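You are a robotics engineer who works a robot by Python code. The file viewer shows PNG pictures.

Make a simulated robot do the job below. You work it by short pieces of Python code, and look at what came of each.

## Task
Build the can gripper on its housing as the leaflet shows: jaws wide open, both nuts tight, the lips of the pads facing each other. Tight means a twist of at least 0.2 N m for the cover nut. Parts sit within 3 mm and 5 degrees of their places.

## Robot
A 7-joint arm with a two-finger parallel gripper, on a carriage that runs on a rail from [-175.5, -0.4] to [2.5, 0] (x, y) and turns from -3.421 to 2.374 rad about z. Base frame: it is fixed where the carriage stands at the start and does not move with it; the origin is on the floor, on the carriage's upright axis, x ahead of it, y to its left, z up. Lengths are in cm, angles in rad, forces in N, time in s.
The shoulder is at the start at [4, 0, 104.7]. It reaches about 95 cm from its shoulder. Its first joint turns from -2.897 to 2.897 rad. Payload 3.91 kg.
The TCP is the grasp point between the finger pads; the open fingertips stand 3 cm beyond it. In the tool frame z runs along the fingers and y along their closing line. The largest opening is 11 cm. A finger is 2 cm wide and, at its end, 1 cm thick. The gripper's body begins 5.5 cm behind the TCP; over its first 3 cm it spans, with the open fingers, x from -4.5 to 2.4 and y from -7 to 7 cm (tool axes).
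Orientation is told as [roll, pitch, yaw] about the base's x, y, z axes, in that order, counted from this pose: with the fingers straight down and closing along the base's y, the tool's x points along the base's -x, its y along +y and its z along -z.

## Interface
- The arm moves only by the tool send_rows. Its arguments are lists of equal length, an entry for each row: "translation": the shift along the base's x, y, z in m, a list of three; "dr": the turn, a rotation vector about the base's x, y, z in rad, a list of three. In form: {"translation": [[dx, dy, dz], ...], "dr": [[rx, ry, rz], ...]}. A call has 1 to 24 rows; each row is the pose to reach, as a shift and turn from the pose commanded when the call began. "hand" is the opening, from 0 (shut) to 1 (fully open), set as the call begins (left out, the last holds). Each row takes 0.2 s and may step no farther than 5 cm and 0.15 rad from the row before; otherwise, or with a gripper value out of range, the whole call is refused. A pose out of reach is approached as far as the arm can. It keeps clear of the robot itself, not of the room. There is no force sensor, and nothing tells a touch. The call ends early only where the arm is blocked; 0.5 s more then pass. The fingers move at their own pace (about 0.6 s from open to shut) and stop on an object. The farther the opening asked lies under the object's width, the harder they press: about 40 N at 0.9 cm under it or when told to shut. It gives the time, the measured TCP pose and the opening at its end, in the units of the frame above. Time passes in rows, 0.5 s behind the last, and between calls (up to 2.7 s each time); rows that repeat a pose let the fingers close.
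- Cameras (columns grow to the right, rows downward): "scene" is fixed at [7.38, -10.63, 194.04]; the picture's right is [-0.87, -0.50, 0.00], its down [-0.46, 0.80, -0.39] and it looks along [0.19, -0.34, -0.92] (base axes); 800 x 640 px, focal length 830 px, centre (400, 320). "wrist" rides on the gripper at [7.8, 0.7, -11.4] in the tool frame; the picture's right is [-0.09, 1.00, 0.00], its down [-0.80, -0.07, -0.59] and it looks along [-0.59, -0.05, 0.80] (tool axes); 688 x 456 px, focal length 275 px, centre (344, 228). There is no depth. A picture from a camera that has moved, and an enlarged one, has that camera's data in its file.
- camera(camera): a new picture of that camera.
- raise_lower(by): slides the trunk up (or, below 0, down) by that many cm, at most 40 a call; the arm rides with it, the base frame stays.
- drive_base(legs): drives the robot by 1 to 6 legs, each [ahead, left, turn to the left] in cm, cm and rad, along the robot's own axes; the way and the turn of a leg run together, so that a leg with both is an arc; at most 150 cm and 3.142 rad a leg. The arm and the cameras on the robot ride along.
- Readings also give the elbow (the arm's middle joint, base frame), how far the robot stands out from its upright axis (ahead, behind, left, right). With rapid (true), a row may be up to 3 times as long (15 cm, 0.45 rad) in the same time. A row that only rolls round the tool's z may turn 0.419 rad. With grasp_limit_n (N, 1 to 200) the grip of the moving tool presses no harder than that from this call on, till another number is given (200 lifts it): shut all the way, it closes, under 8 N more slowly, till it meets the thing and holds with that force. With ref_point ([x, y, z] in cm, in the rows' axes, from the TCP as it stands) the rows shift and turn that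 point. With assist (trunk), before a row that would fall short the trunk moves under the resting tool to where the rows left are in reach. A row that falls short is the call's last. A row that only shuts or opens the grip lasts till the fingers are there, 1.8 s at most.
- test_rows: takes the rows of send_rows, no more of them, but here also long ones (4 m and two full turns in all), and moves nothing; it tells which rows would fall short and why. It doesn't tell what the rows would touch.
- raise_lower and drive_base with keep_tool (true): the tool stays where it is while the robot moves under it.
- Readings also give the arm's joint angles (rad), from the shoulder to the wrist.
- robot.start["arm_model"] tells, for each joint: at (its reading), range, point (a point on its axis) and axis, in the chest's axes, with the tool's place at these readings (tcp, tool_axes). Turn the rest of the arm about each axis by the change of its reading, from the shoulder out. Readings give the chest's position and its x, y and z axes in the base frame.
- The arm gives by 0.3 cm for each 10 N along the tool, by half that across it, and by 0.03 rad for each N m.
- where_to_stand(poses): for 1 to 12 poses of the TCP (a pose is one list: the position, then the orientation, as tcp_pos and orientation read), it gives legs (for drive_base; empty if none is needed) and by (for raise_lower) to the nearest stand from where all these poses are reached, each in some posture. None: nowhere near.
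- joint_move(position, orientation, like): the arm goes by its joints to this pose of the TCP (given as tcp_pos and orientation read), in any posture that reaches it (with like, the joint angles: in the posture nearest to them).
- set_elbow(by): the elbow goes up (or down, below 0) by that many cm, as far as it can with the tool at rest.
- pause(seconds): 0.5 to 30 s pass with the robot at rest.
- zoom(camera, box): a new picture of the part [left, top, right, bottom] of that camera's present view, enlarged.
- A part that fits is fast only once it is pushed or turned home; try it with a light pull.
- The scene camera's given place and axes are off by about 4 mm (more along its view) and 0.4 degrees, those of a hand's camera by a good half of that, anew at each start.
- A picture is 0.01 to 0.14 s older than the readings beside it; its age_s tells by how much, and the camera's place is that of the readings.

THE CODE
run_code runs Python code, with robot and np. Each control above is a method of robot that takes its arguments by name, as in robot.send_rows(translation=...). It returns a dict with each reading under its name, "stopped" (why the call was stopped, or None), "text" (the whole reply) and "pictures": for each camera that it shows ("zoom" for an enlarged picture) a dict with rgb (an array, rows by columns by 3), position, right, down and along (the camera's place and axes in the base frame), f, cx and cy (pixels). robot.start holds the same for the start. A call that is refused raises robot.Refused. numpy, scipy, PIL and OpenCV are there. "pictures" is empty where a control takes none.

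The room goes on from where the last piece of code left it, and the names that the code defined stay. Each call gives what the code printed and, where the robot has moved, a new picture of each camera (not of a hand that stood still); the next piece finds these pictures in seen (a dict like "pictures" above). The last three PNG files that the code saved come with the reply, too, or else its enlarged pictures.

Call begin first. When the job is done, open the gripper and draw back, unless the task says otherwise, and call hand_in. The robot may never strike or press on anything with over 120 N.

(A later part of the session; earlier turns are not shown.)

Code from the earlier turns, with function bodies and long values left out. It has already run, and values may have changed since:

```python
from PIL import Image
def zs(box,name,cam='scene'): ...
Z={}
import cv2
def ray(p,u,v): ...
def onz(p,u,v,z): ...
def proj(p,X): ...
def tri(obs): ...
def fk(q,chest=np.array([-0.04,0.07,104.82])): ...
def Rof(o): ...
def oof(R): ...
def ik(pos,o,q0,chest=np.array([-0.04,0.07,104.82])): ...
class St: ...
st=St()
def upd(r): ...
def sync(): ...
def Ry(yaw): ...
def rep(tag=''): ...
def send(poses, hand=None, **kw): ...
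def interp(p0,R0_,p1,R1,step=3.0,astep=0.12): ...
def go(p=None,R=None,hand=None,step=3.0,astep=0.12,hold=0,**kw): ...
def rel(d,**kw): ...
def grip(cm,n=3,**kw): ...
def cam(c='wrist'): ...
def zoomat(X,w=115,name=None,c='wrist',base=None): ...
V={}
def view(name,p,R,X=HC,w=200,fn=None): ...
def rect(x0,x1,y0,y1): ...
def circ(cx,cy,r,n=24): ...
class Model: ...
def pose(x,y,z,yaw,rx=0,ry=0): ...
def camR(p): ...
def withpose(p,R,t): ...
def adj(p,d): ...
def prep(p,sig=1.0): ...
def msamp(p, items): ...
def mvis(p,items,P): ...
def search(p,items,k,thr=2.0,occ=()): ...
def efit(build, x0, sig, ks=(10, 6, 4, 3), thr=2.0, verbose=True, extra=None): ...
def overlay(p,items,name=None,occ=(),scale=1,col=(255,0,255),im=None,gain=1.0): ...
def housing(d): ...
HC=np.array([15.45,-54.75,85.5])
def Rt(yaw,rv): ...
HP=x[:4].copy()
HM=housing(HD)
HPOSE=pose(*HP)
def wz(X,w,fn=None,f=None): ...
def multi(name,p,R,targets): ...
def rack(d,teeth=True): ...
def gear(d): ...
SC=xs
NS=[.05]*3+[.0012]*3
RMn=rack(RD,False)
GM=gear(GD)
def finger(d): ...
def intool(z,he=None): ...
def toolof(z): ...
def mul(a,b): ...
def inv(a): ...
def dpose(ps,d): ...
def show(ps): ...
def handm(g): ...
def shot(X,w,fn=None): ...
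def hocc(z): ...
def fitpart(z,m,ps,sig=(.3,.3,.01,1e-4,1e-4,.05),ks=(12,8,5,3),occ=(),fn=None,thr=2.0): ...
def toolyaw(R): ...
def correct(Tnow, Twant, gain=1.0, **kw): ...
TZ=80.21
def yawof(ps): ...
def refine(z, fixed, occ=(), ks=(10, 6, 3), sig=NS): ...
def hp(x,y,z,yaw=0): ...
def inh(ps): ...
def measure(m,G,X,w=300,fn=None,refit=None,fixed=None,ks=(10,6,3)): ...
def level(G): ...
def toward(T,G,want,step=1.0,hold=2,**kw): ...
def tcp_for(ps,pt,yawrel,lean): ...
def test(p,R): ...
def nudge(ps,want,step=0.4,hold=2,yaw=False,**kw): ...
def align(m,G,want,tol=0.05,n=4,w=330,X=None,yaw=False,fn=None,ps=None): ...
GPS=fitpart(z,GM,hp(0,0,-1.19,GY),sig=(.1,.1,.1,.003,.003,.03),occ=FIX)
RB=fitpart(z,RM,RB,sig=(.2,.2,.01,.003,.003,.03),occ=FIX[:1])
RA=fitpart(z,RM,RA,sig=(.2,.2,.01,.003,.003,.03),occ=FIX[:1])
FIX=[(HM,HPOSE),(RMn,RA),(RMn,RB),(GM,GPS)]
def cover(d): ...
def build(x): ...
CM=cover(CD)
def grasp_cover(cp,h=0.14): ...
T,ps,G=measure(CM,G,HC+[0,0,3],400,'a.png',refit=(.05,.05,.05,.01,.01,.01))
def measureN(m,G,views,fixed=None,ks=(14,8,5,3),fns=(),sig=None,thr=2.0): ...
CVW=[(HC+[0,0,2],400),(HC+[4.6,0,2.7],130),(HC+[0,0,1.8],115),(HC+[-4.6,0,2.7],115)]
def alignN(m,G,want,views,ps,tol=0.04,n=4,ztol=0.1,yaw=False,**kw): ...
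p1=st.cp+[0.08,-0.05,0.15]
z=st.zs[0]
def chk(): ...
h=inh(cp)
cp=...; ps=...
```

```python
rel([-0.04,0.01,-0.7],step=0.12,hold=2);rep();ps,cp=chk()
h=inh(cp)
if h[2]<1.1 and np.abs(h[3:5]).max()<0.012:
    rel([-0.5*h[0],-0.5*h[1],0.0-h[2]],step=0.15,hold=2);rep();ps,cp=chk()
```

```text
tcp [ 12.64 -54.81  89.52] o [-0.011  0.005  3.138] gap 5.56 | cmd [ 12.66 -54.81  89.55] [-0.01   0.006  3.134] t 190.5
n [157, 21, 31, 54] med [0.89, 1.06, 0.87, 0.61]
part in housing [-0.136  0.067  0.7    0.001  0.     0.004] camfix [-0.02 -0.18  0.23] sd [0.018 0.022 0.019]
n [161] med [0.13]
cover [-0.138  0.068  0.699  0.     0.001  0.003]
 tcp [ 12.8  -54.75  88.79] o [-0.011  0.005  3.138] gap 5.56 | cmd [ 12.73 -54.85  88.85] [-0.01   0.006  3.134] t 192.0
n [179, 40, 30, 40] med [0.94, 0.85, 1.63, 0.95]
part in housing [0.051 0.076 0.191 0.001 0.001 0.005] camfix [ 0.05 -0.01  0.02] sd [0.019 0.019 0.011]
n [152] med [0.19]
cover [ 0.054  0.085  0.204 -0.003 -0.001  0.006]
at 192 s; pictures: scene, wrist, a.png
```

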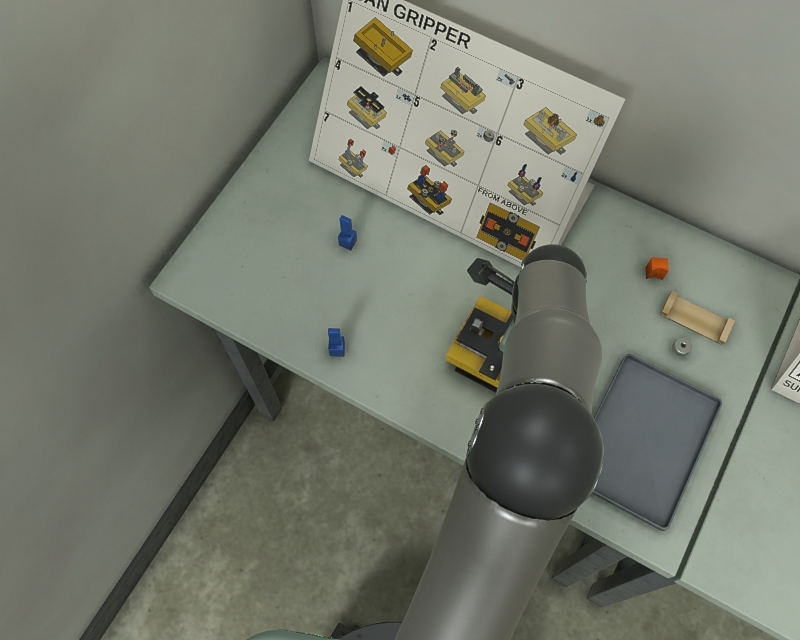

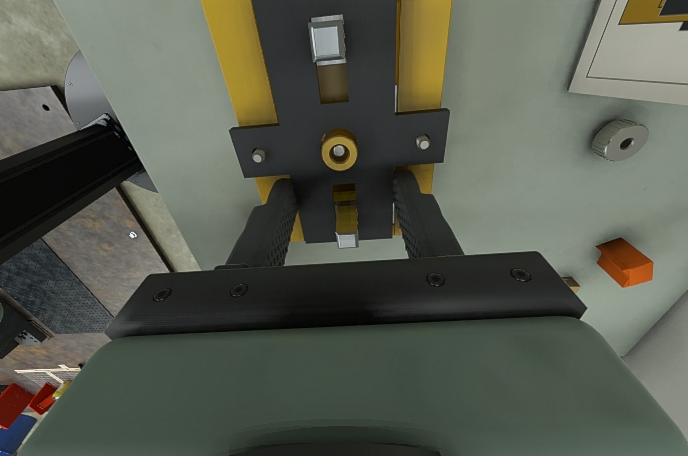

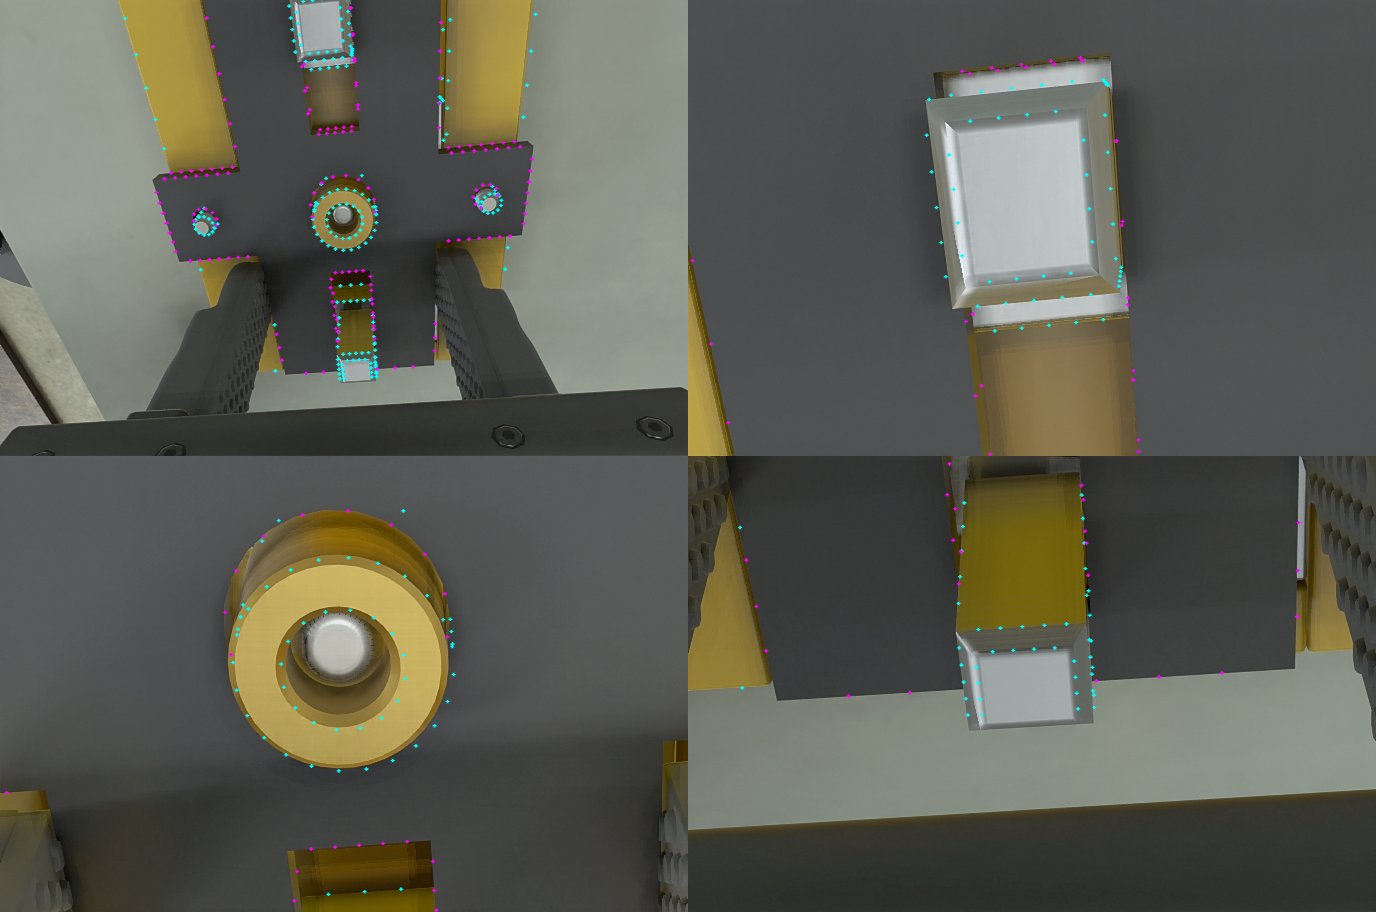

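```python
rel([-0.03,-0.04,-0.22],step=0.12,hold=2);rep()
grip(7.0,4);rel([0,0,5],step=1.0)
go(HC+[0,-1,10],-np.pi/2,hand=1.0,hold=2);rep()
HMo=Model();HMo.sol=HM.sol;HMo.seg=HM.seg[:4];HMo.cyl=HM.cyl[1:]
z=shot(HC,280);CPS=hp(0,0,0,0)
z,dx=refine(z,[(HMo,HPOSE)],occ=[])
CPS=fitpart(z,CM,CPS,sig=(.1,.1,.1,.01,.01,.02),occ=FIX,thr=1.0);print(inh(CPS))
FIX=[(HM,HPOSE),(RMn,RA),(RMn,RB),(GM,GPS),(CM,CPS)]
overlay(z,FIX,'a.png',scale=1.5,gain=1.3);
```

```text
tcp [ 12.68 -54.89  88.51] o [-0.011  0.004  3.138] gap 5.56 | cmd [ 12.7  -54.89  88.63] [-0.01   0.006  3.134] t 192.9
 tcp [ 15.49 -55.64  95.44] o [-0.002  0.    -1.572] gap 11.02 | cmd [ 15.45 -55.75  95.5 ] [ 0.     0.    -1.571] t 198.9
n [58] med [0.27]
n [165] med [0.17]
[ 0.073 -0.23   0.044  0.002  0.001  0.   ]
at 199 s; pictures: scene, wrist, a.png
```

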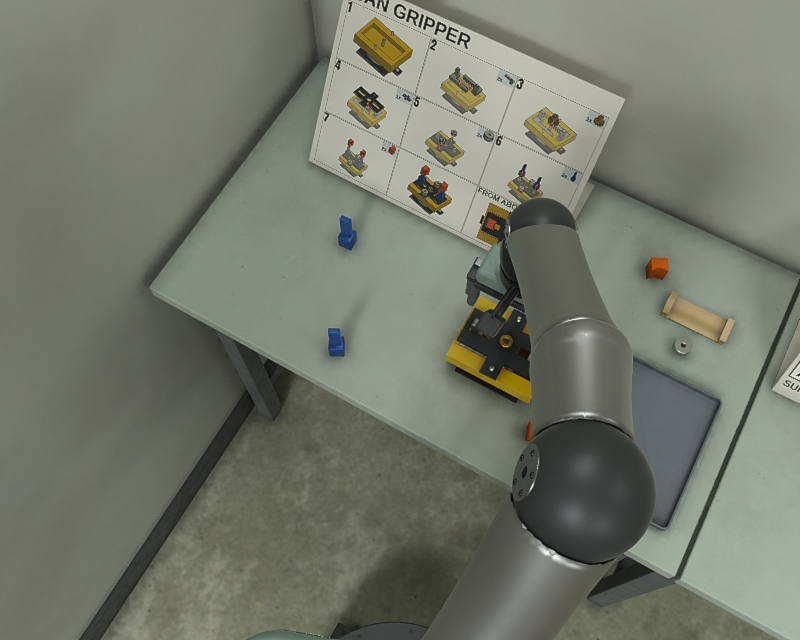

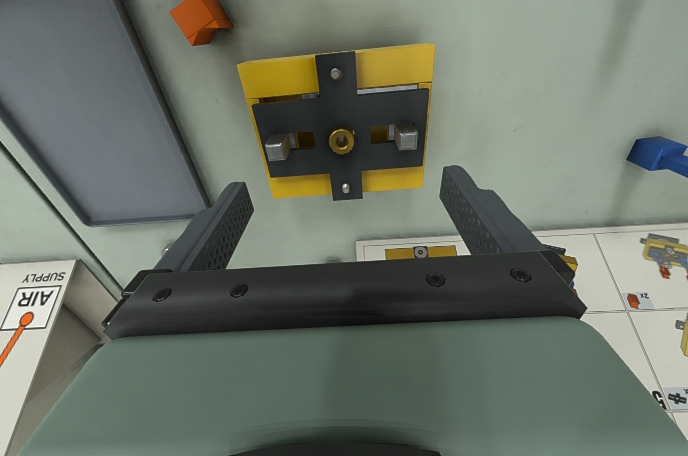

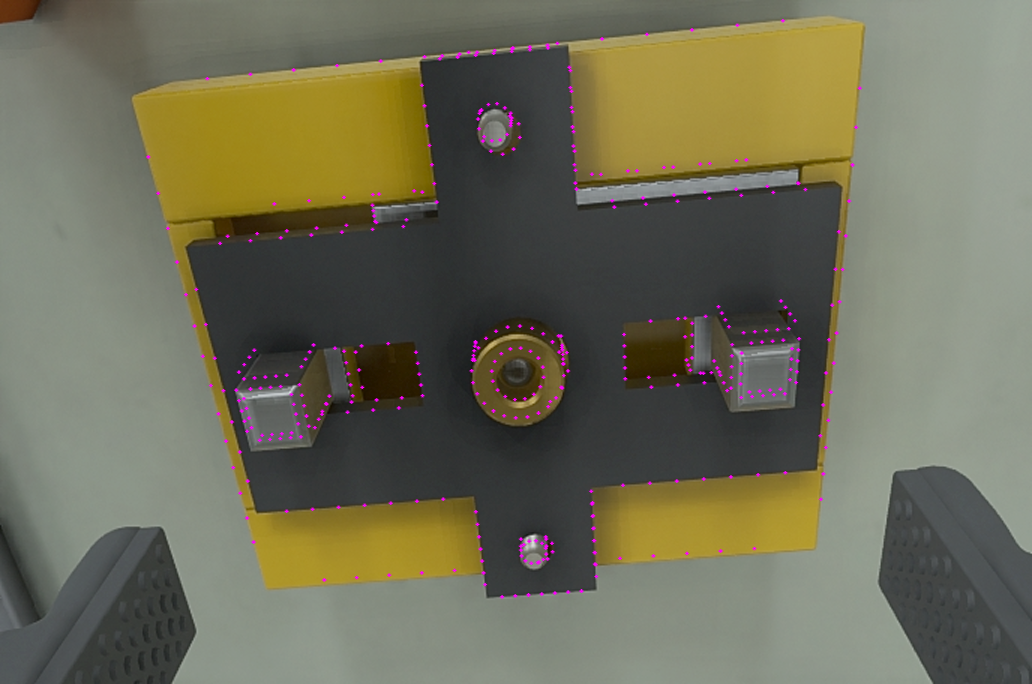

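```python
z=shot(HC,280)
CPS=hp(0,0,0,0);RA=hp(-4.61,-0.02,-1.19,0);RB=hp(4.61,0.03,-1.19,np.pi)
FIX=[(HM,HPOSE),(RMn,RA),(RMn,RB),(GM,GPS),(CM,CPS)]
z,dx=refine(z,[FIX[4]],occ=[],ks=(12,8,4));print(dx.round(3))
def jb(x):
    return [(adj(z,x[:6]),[FIX[0],(RMn,dpose(RA,np.r_[x[12:14],0,0,0,0])),(RMn,dpose(RB,np.r_[x[14:16],0,0,0,0])),FIX[3],(CM,dpose(CPS,x[6:12]))],hocc(z))]
x,sd=efit(jb,np.zeros(16),np.r_[NS,.05,.05,.05,.005,.005,.01,.05,.03,.05,.03],ks=(5,4,3),thr=1.0)
B=jb(x)[0];FIX=B[1];RA,RB,CPS=FIX[1][1],FIX[2][1],FIX[4][1];print(inh(RA),inh(RB),inh(CPS));overlay(B[0],FIX,'a.png',scale=1.5,gain=1.3)
S3=adj(Z['pad2'],SC)
N1=onz(S3,106,172,TZ+1.3);N2=onz(S3,684,613,TZ+1.3);print(N1,N2)
go([8,-62,95],-np.pi/2)
multi('G',[7,-69,93],-np.pi/2+0.5,{'n':(N1,115,'b.png')})
```

```text
n [197] med [0.32]
[-0.069 -0.154 -0.125  0.002 -0.001 -0.   ]
n [450] med [0.31]
[-4.633 -0.04  -1.19   0.     0.     0.   ] [ 4.609 -0.003 -1.19   0.     0.     3.142] [ 0.072 -0.074  0.007  0.001  0.     0.   ]
[ 12.6654517  -73.80908485  81.51      ] [ -6.68693131 -69.31723265  81.51      ]
G tcp [  7.11 -68.84  92.95] o [ 0.004  0.    -1.069] gap 11.02 | cmd [  7. -69.  93.] [ 0.     0.    -1.071] t 201.6
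at 202 s; pictures: scene, wrist, a.png, b.png
```

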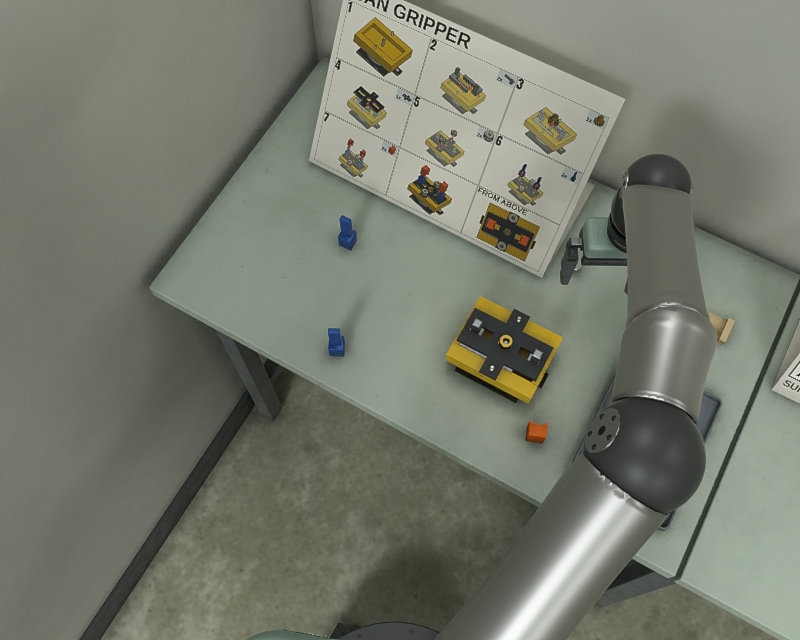

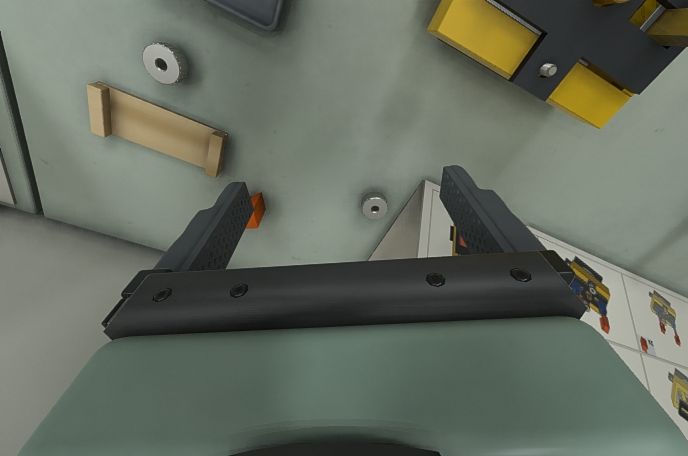

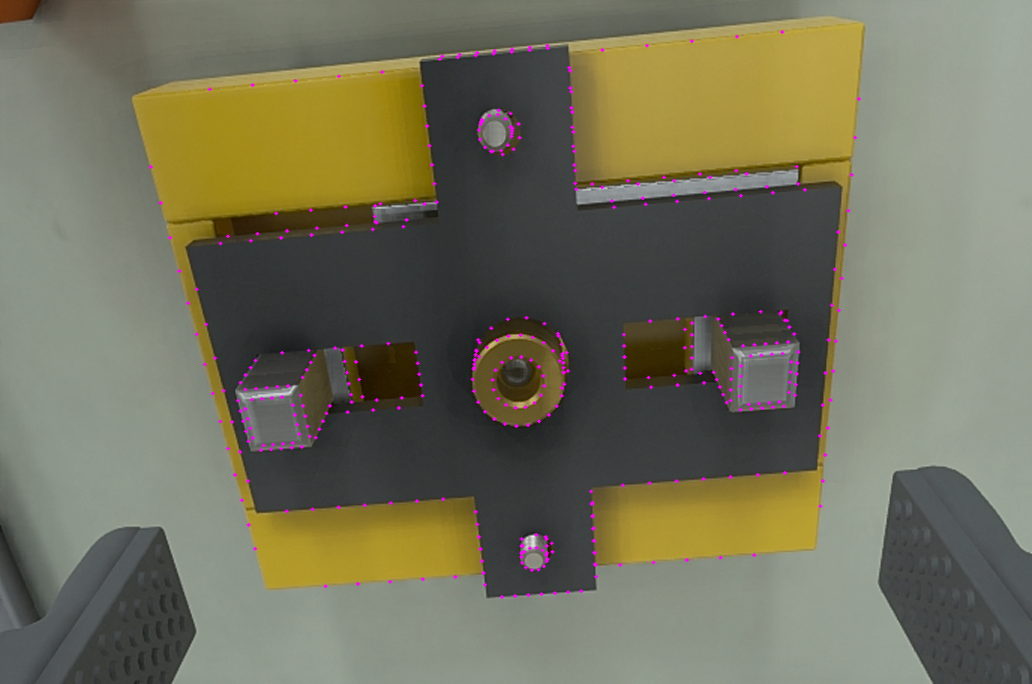

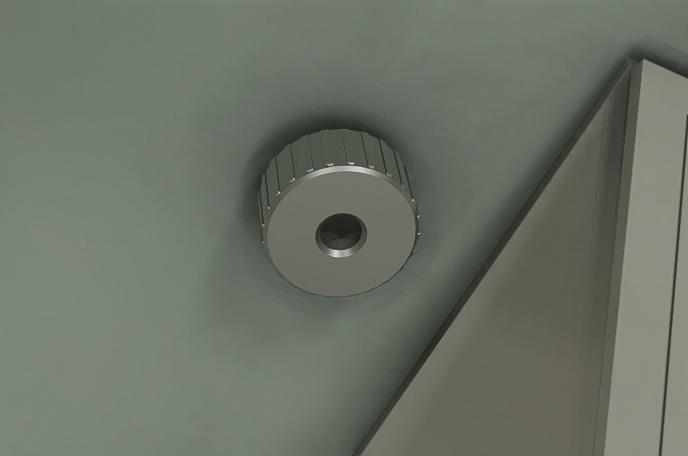

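```python
def nut(d):
    r,h,rt,rb=d;m=Model()
    m.cylinder(0,0,r,0.06,h-0.08,top=False,n=28,ns=4);m.circle(0,0,rt,h,24);m.circle(0,0,rb,h,16);m.solid(circ(0,0,rt*0.97,16),0,h)
    return m
g=V['nG'];prep(g)
print(tri([(S3,106,172),(g,341,235)]))
def build(x):
    it=[(nut(x[3:7]),pose(*x[:3],0))]
    return [(adj(g,x[7:13]),it),(S3,it)]
x,sd=efit(build,np.r_[12.7,-73.8,TZ,1.18,1.3,1.07,0.37,np.zeros(6)],np.r_[.2,.2,.01,.1,.2,.1,.05,np.array(NS)*2],ks=(14,8,5,3))
print(x.round(3),sd.round(3));B=build(x);a=overlay(*B[0]);b=overlay(*B[1])
Image.fromarray(np.hstack([a,cv2.resize(b[70:298,0:344],(688,456))])).save('a.png');ND=x[3:7].copy();N1=x[:3].copy()
go([-6.7,-69.3,92],-np.pi/2,hand=3.8/11);go([-6.7,-69.3,87],step=1.5,hold=2);rep()
z=shot(N2,115,'b.png')
```

```text
(array([ 12.66762192, -73.82935625,  81.5249836 ]), [array([ 0.3, -0.8]), array([ 0.4, -1.5])])
n [64, 65] med [0.23, 0.25]
[ 12.632 -73.758  80.21    1.211   1.397   1.189   0.415   0.015  -0.041   0.051   0.001   0.     -0.   ] [0.011 0.022 0.01  0.012 0.034 0.007 0.008 0.056 0.055 0.092 0.002 0.002 0.002]
 tcp [ -6.64 -69.17  86.87] o [-0.002 -0.002 -1.566] gap 3.77 | cmd [ -6.7 -69.3  87. ] [ 0.     0.    -1.571] t 204.3
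at 204 s; pictures: scene, wrist, a.png, b.png
```

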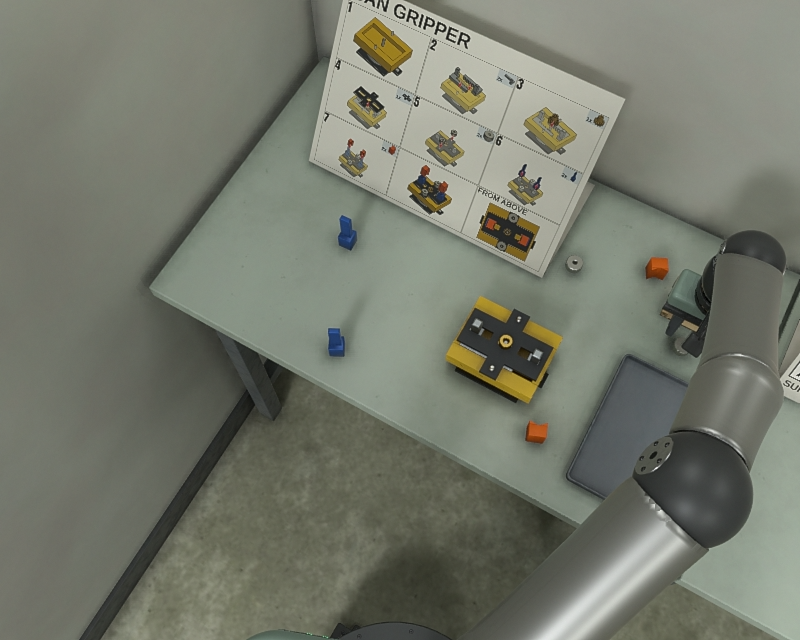

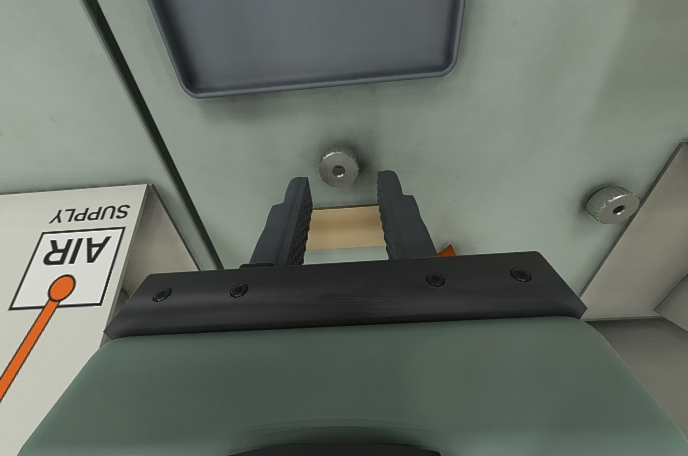

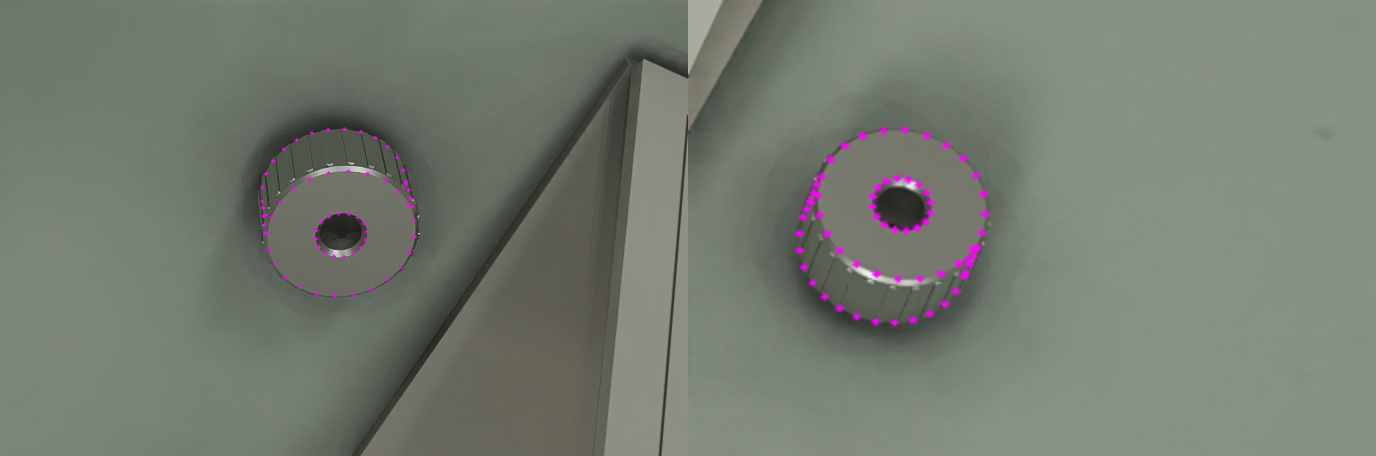

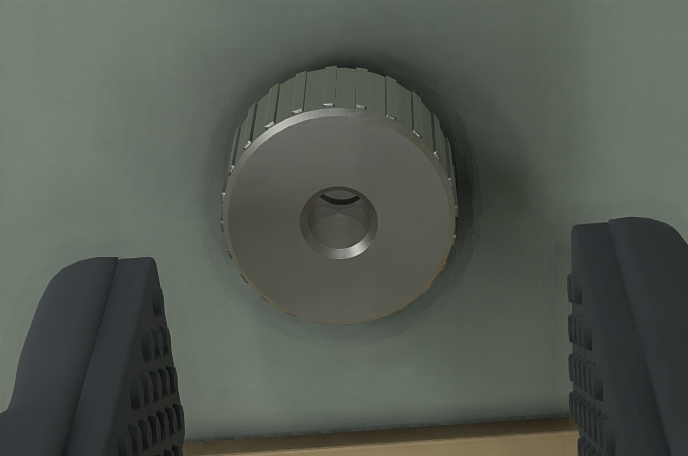

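```python
ND=np.array([1.235,1.4,1.18,0.413]);NM=nut(ND)
def fitnut(z,ps,sz=0.06,fn=None,occ=(),ks=(24,14,8,5,3),st_=1e-4): return fitpart(z,NM,ps,sig=(.3,.3,sz,st_,st_,1e-4),ks=ks,fn=fn,occ=occ)
def pick_nut(z,ps,yaw,h=3.25):
    c=onz(z,*proj(z,ps[1]+[0,0,1.4]),TZ+1.4)
    ps=fitnut(z,ps);T=toolof(z);print(show(ps))
    correct(T,(Ry(yaw),ps[1]+[0,0,h+0.8]),step=0.8,hold=2)
    for i in range(4):
        z=shot(ps[1]+[0,0,1],125);ps=fitnut(z,pose(*ps[1][:2],TZ,0),fn='a.png');T=toolof(z);e=T[1]-ps[1]-[0,0,h];print(show(ps),'err',e.round(2),'tcp',st.p)
        if (np.abs(e[:2]).max()<0.12 and abs(e[2])<0.1) or i==3: break
        go(st.cp-e*(1 if i==0 else 0.7),step=0.4,hold=2)
    return z,ps
c=onz(z,339,222,TZ+1.4);print(c)
z,ps=pick_nut(z,pose(c[0],c[1],TZ,0),-np.pi/2)
```

```text
[ -6.75441645 -69.23457741  81.61      ]
n [58] med [1.28]
[ -6.759 -69.202  80.278  -0.      0.     -0.   ]
n [56] med [1.1]
[ -6.809 -69.193  80.272  -0.     -0.      0.   ] err [-0.09  0.03  0.76] tcp [ -6.98 -69.22  84.2 ]
n [54] med [1.21]
[ -6.69  -69.364  80.285  -0.     -0.      0.   ] err [ 0.06 -0.01  0.11] tcp [ -6.75 -69.26  83.58]
n [58] med [1.42]
[ -6.713 -69.269  80.312  -0.      0.     -0.   ] err [ 0.06 -0.06 -0.09] tcp [ -6.82 -69.33  83.34]
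at 207 s; pictures: scene, wrist, a.png
```

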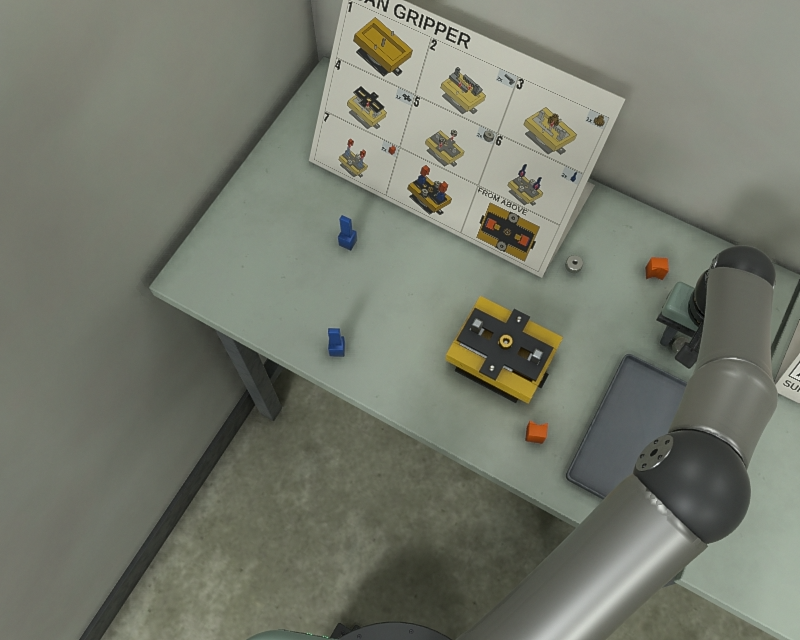

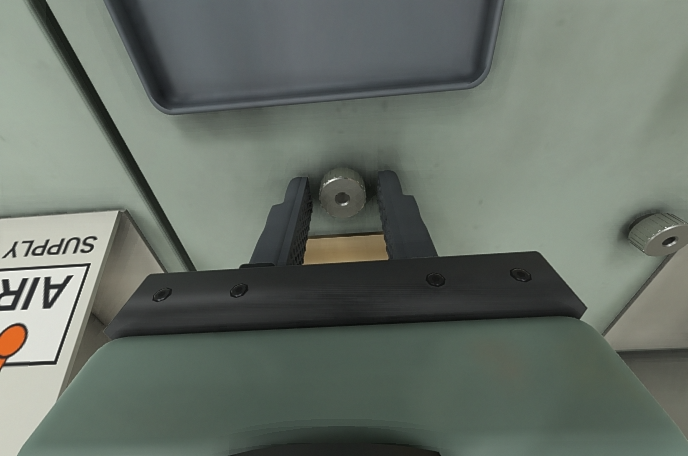

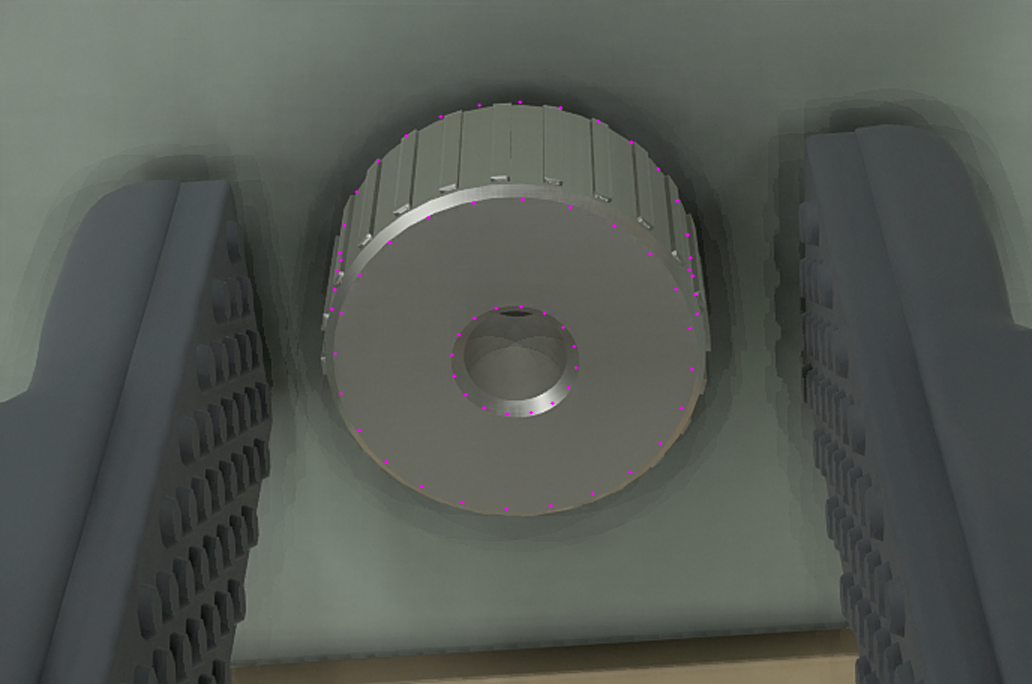

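```python
def build(x):
    return [(z,[(nut(x[3:7]),pose(*x[:3],0))],hocc(z))]
x,sd=efit(build,np.r_[ps[1][:2],TZ,1.27,1.4,1.2,0.42],np.r_[.2,.2,.005,.1,.1,.1,.05],ks=(8,5,3));print(x.round(3),sd.round(3),toolof(z)[1])
ND=x[3:7].copy();NM=nut(ND)
grip(0,6,grasp_limit_n=25);rep()
z=shot(ps[1]+[0,0,1],125);ps=fitnut(z,pose(*x[:3],0),sz=0.02,fn='a.png',ks=(14,8,5,3));T=toolof(z);G=level(mul(inv(T),ps));print(show(ps),G[1].round(3))
```

```text
n [61] med [0.51]
[ -6.716 -69.407  80.21    1.316   1.3     1.228   0.43 ] [0.005 0.017 0.005 0.009 0.03  0.006 0.006] [ -6.65635846 -69.32631954  83.4739963 ]
 tcp [ -6.82 -69.33  83.33] o [-0.    -0.002 -1.566] gap 2.34 | cmd [ -6.98 -69.24  83.49] [ 0.001  0.001 -1.571] t 209.2
n [39] med [0.49]
[ -6.648 -69.402  80.211  -0.     -0.     -0.   ] [-0.068  0.008  3.252]
at 209 s; pictures: scene, wrist, a.png
```

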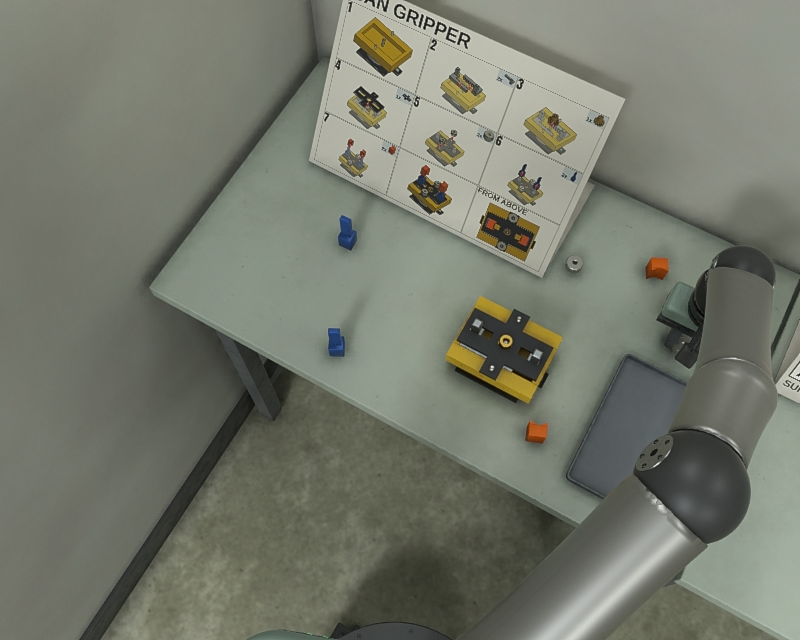

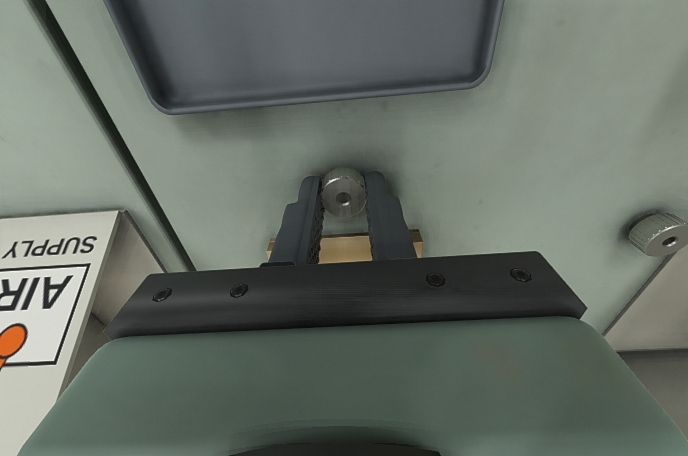

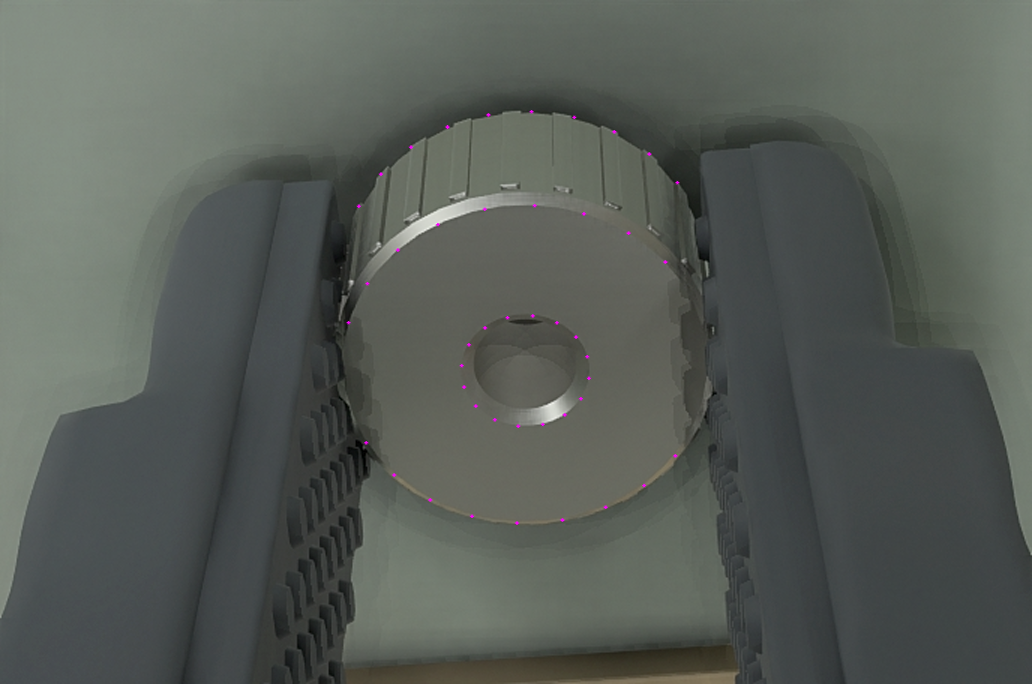

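```python
def nut(d):
    r,h,c,rb=d;m=Model()
    m.circle(0,0,r,h-c,28);m.circle(0,0,r-c,h,28);m.circle(0,0,rb,h,20);m.circle(0,0,r+0.015,c,28)
    m.solid(circ(0,0,r,32),c,h-c);m.solid(circ(0,0,r-c,32),0,h)
    return m
def build(x):
    m=nut(x[3:7])
    return [(z,[(m,pose(*x[:3],0))],hocc(z)),(adj(g,x[9:15]),[(m,pose(x[7],x[8],TZ,0))]),(S3,[(m,pose(x[7],x[8],TZ,0))])]
x,sd=efit(build,np.r_[ps[1][0],ps[1][1]+0.05,TZ,1.22,1.4,0.06,0.42,N1[:2],np.zeros(6)],np.r_[.2,.2,.07,.05,.1,.02,.03,.1,.1,np.array(NS)*2],ks=(8,5,3,2));print(x.round(3),sd.round(3),toolof(z)[1])
B=build(x);overlay(*B[0][:2],'a.png',occ=B[0][2],scale=1.5,gain=1.3)
G=level(mul(inv(toolof(z)),pose(*x[:3],0)));print(G[1]);ND=x[3:7].copy();NM=nut(ND);N1=np.r_[x[7:9],TZ]
```

```text
n [69, 90, 89] med [0.34, 0.17, 0.5]
[ -6.639 -69.28   80.323   1.2     1.376   0.005   0.421  12.637 -73.772   0.003  -0.039  -0.027   0.      0.     -0.   ] [0.005 0.027 0.049 0.005 0.02  0.005 0.005 0.01  0.015 0.055 0.055 0.083 0.002 0.002 0.002] [ -6.65573866 -69.32463162  83.4628003 ]
[0.05347443 0.01801636 3.13923801]
at 209 s; pictures: a.png
```

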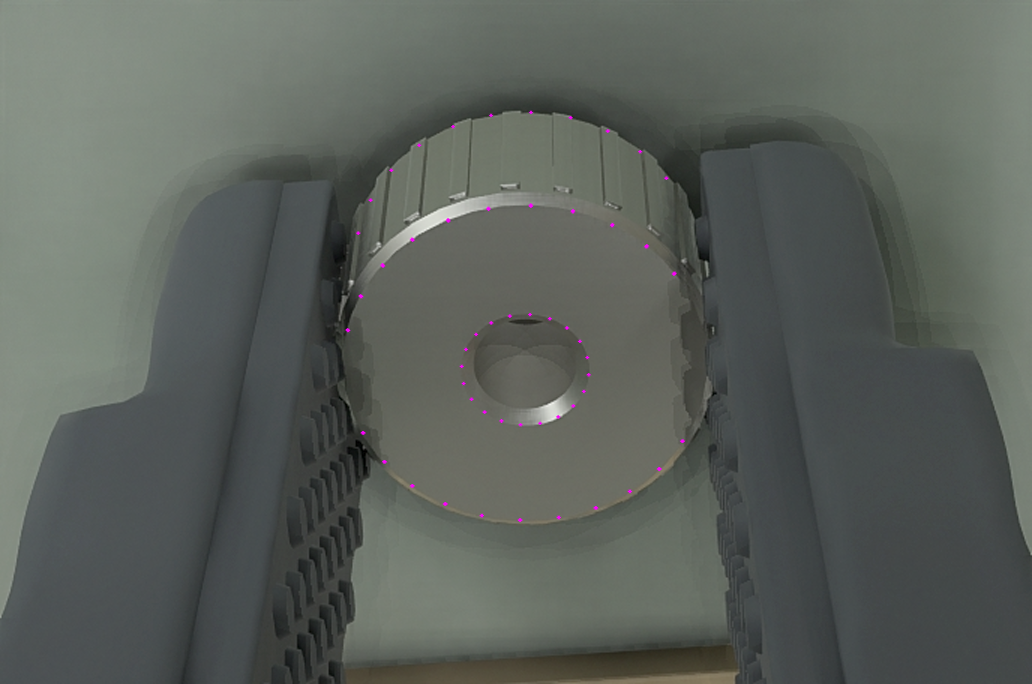

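```python
def nut(d):
    r,h,c,rb=d;m=Model()
    m.circle(0,0,r-c,h,28);m.circle(0,0,rb,h,20);m.circle(0,0,r+0.01,c,28)
    m.solid(circ(0,0,r,32),c,h-c-0.03);m.solid(circ(0,0,r-c,32),0,h)
    return m
ND=np.array([1.25,1.4,0.06,0.42]);NM=nut(ND)
G=(G[0],np.array([0.06,0.018,3.14]))
def turn_to(yaw0,yaw1,p1=None,astep=0.14):
    n=int(np.ceil(abs(yaw1-yaw0)/astep));p0=st.cp.copy();p1=p0 if p1 is None else np.array(p1,float)
    n=max(n,int(np.ceil(np.linalg.norm(p1-p0)/3)),1)
    return send([(p0+(p1-p0)*k/n,Ry(yaw0+(yaw1-yaw0)*k/n)) for k in range(1,n+1)])
rel([0,0,1.0],step=0.5);go([st.cp[0],st.cp[1],95],step=2)
ST=hp(0,4.2,0)[1]
turn_to(-np.pi/2,np.pi/2-0.2,[ST[0],ST[1],95])
go([ST[0],ST[1],HP[2]+2.0+3.14],step=1.2,hold=2);rep();print(st.q)
def refine(z,fixed,occ=(),ks=(16,10,6,3),sig=None):
    def b(x):
        zz=adj(z,x);T=toolof(zz)
        return [(zz,fixed,hocc(zz)+[(m,mul(T,g)) for m,g in occ])]
    x,sd=efit(b,np.zeros(6),np.array([.12]*3+[.002]*3),ks=ks,thr=1.5)
    return adj(z,x),x
T,ps,_=measure(NM,G,HC+[0,1.5,0],400,'a.png',ks=(14,10,6,3))
```

```text
tcp [ 15.52 -50.67  90.58] o [-0.004  0.     1.37 ] gap 2.34 | cmd [ 15.48 -50.63  90.67] [0.    0.    1.371] t 217.7
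[ 0.908  0.852  1.114  1.92  -0.929  1.    -1.953]
n [401] med [0.38]
part in housing [0.263 4.077 1.957 0.001 0.005 2.939] G [0.06  0.018 3.14 ] camfix [ 0.04  0.01 -0.06]
at 218 s; pictures: scene, wrist, a.png
```

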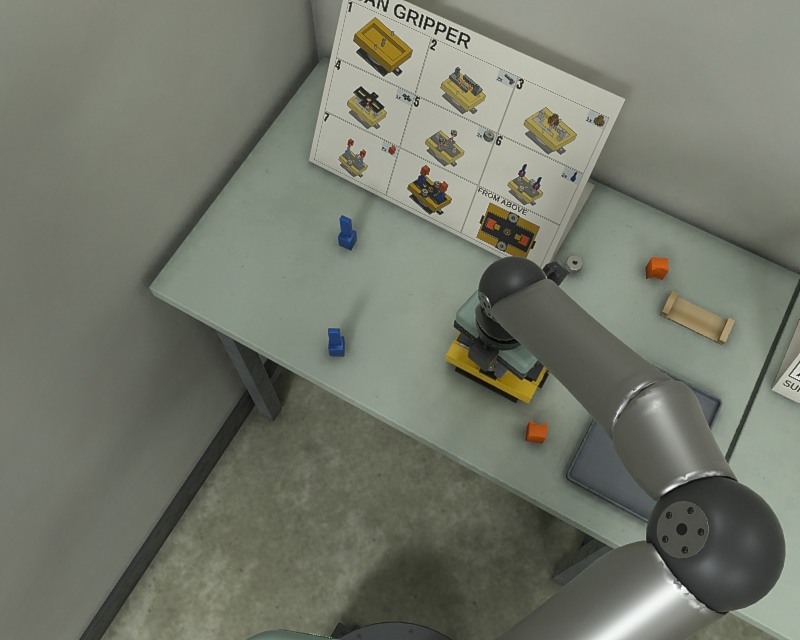

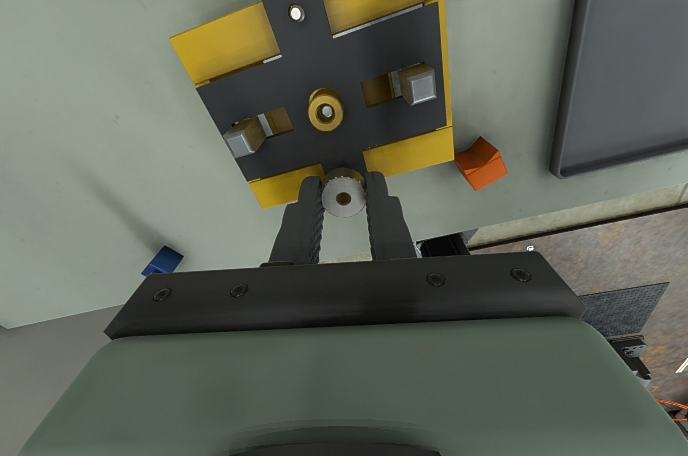

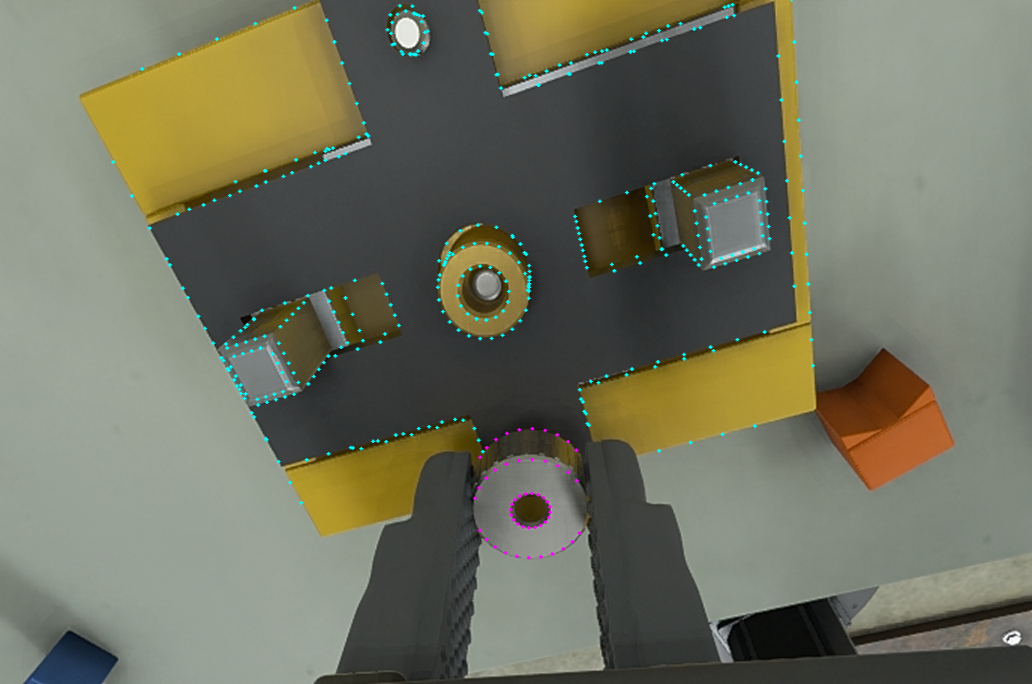

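```python
XN=HC+[0,1.5,0]
def mn(fn=None,X=None):
    T,ps,_=measure(NM,G,XN if X is None else X,400,fn,ks=(14,10,6,3));return T,ps
nudge(ps,hp(0.02,4.19,1.62));T,ps=mn();rep()
e=ps[1]-hp(0,4.2,0)[1]
if np.abs(e[:2]).max()>0.07:
    rel([-0.6*e[0],-0.6*e[1],-0.15],hold=2);T,ps=mn();rep();e=ps[1]-hp(0,4.2,0)[1]
rel([-0.5*e[0],-0.5*e[1],1.1-e[2]],step=0.1,hold=2);T,ps=mn('a.png');rep()
z=shot(ps[1]+[0,0,1],125,'b.png')
```

```text
n [389] med [0.39]
part in housing [0.008 4.189 1.679 0.    0.003 2.94 ] G [0.06  0.018 3.14 ] camfix [ 0.09 -0.01 -0.02]
 tcp [ 15.29 -50.62  90.27] o [-0.004  0.     1.37 ] gap 2.34 | cmd [ 15.24 -50.51  90.33] [0.    0.    1.371] t 218.6
n [373] med [0.4]
part in housing [0.011 4.249 1.259 0.002 0.003 2.94 ] G [0.06  0.018 3.14 ] camfix [-0.    0.11 -0.09]
 tcp [ 15.32 -50.42  89.9 ] o [-0.004  0.     1.372] gap 2.34 | cmd [ 15.24 -50.51  89.75] [0.    0.    1.371] t 220.3
at 220 s; pictures: scene, wrist, a.png, b.png
```

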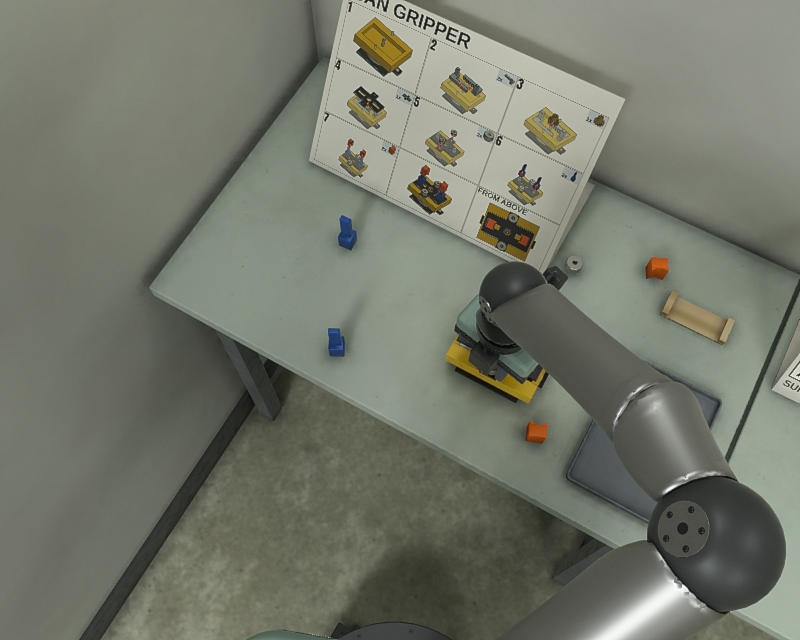

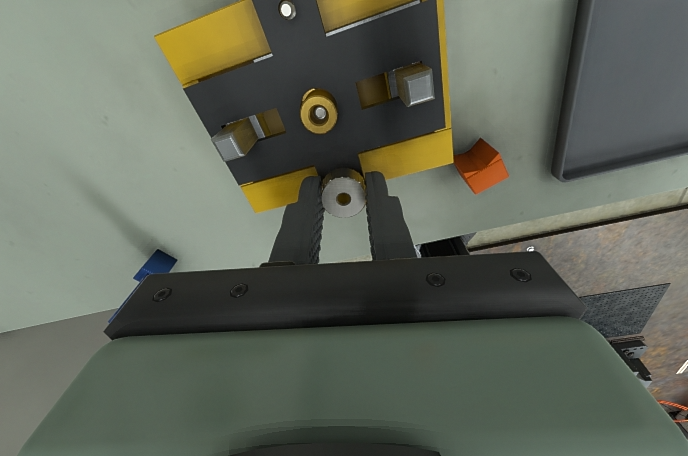

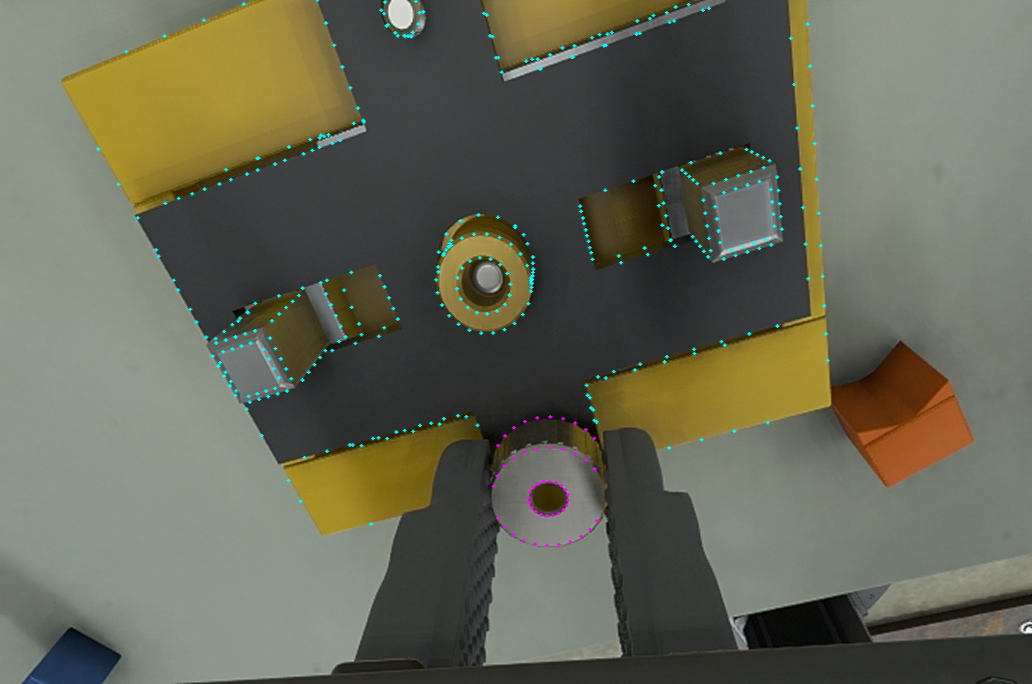

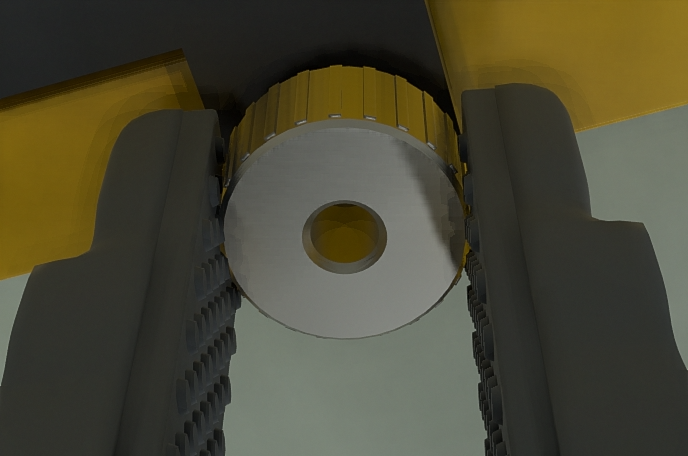

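```python
rel([0,-0.03,-0.2],step=0.1,hold=2);T,ps=mn();rep()
z=shot(ps[1]+[0,0,1],125);p2=fitpart(z,NM,mul(toolof(z),G),sig=(.1,.1,.1,.02,.02,1e-4),ks=(10,6,3),fn='b.png');print(mul(inv(toolof(z)),p2)[1].round(3),show(p2))
```

```text
n [372] med [0.41]
part in housing [0.011 4.249 1.258 0.002 0.003 2.94 ] G [0.06  0.018 3.14 ] camfix [-0.    0.11 -0.09]
 tcp [ 15.32 -50.42  89.9 ] o [-0.004  0.     1.372] gap 2.34 | cmd [ 15.24 -50.54  89.55] [0.    0.    1.371] t 221.4
n [52] med [0.2]
[0.03  0.019 3.128] [ 15.493 -50.581  86.658  -0.012   0.001   2.938]
at 221 s; pictures: scene, wrist, b.png
```

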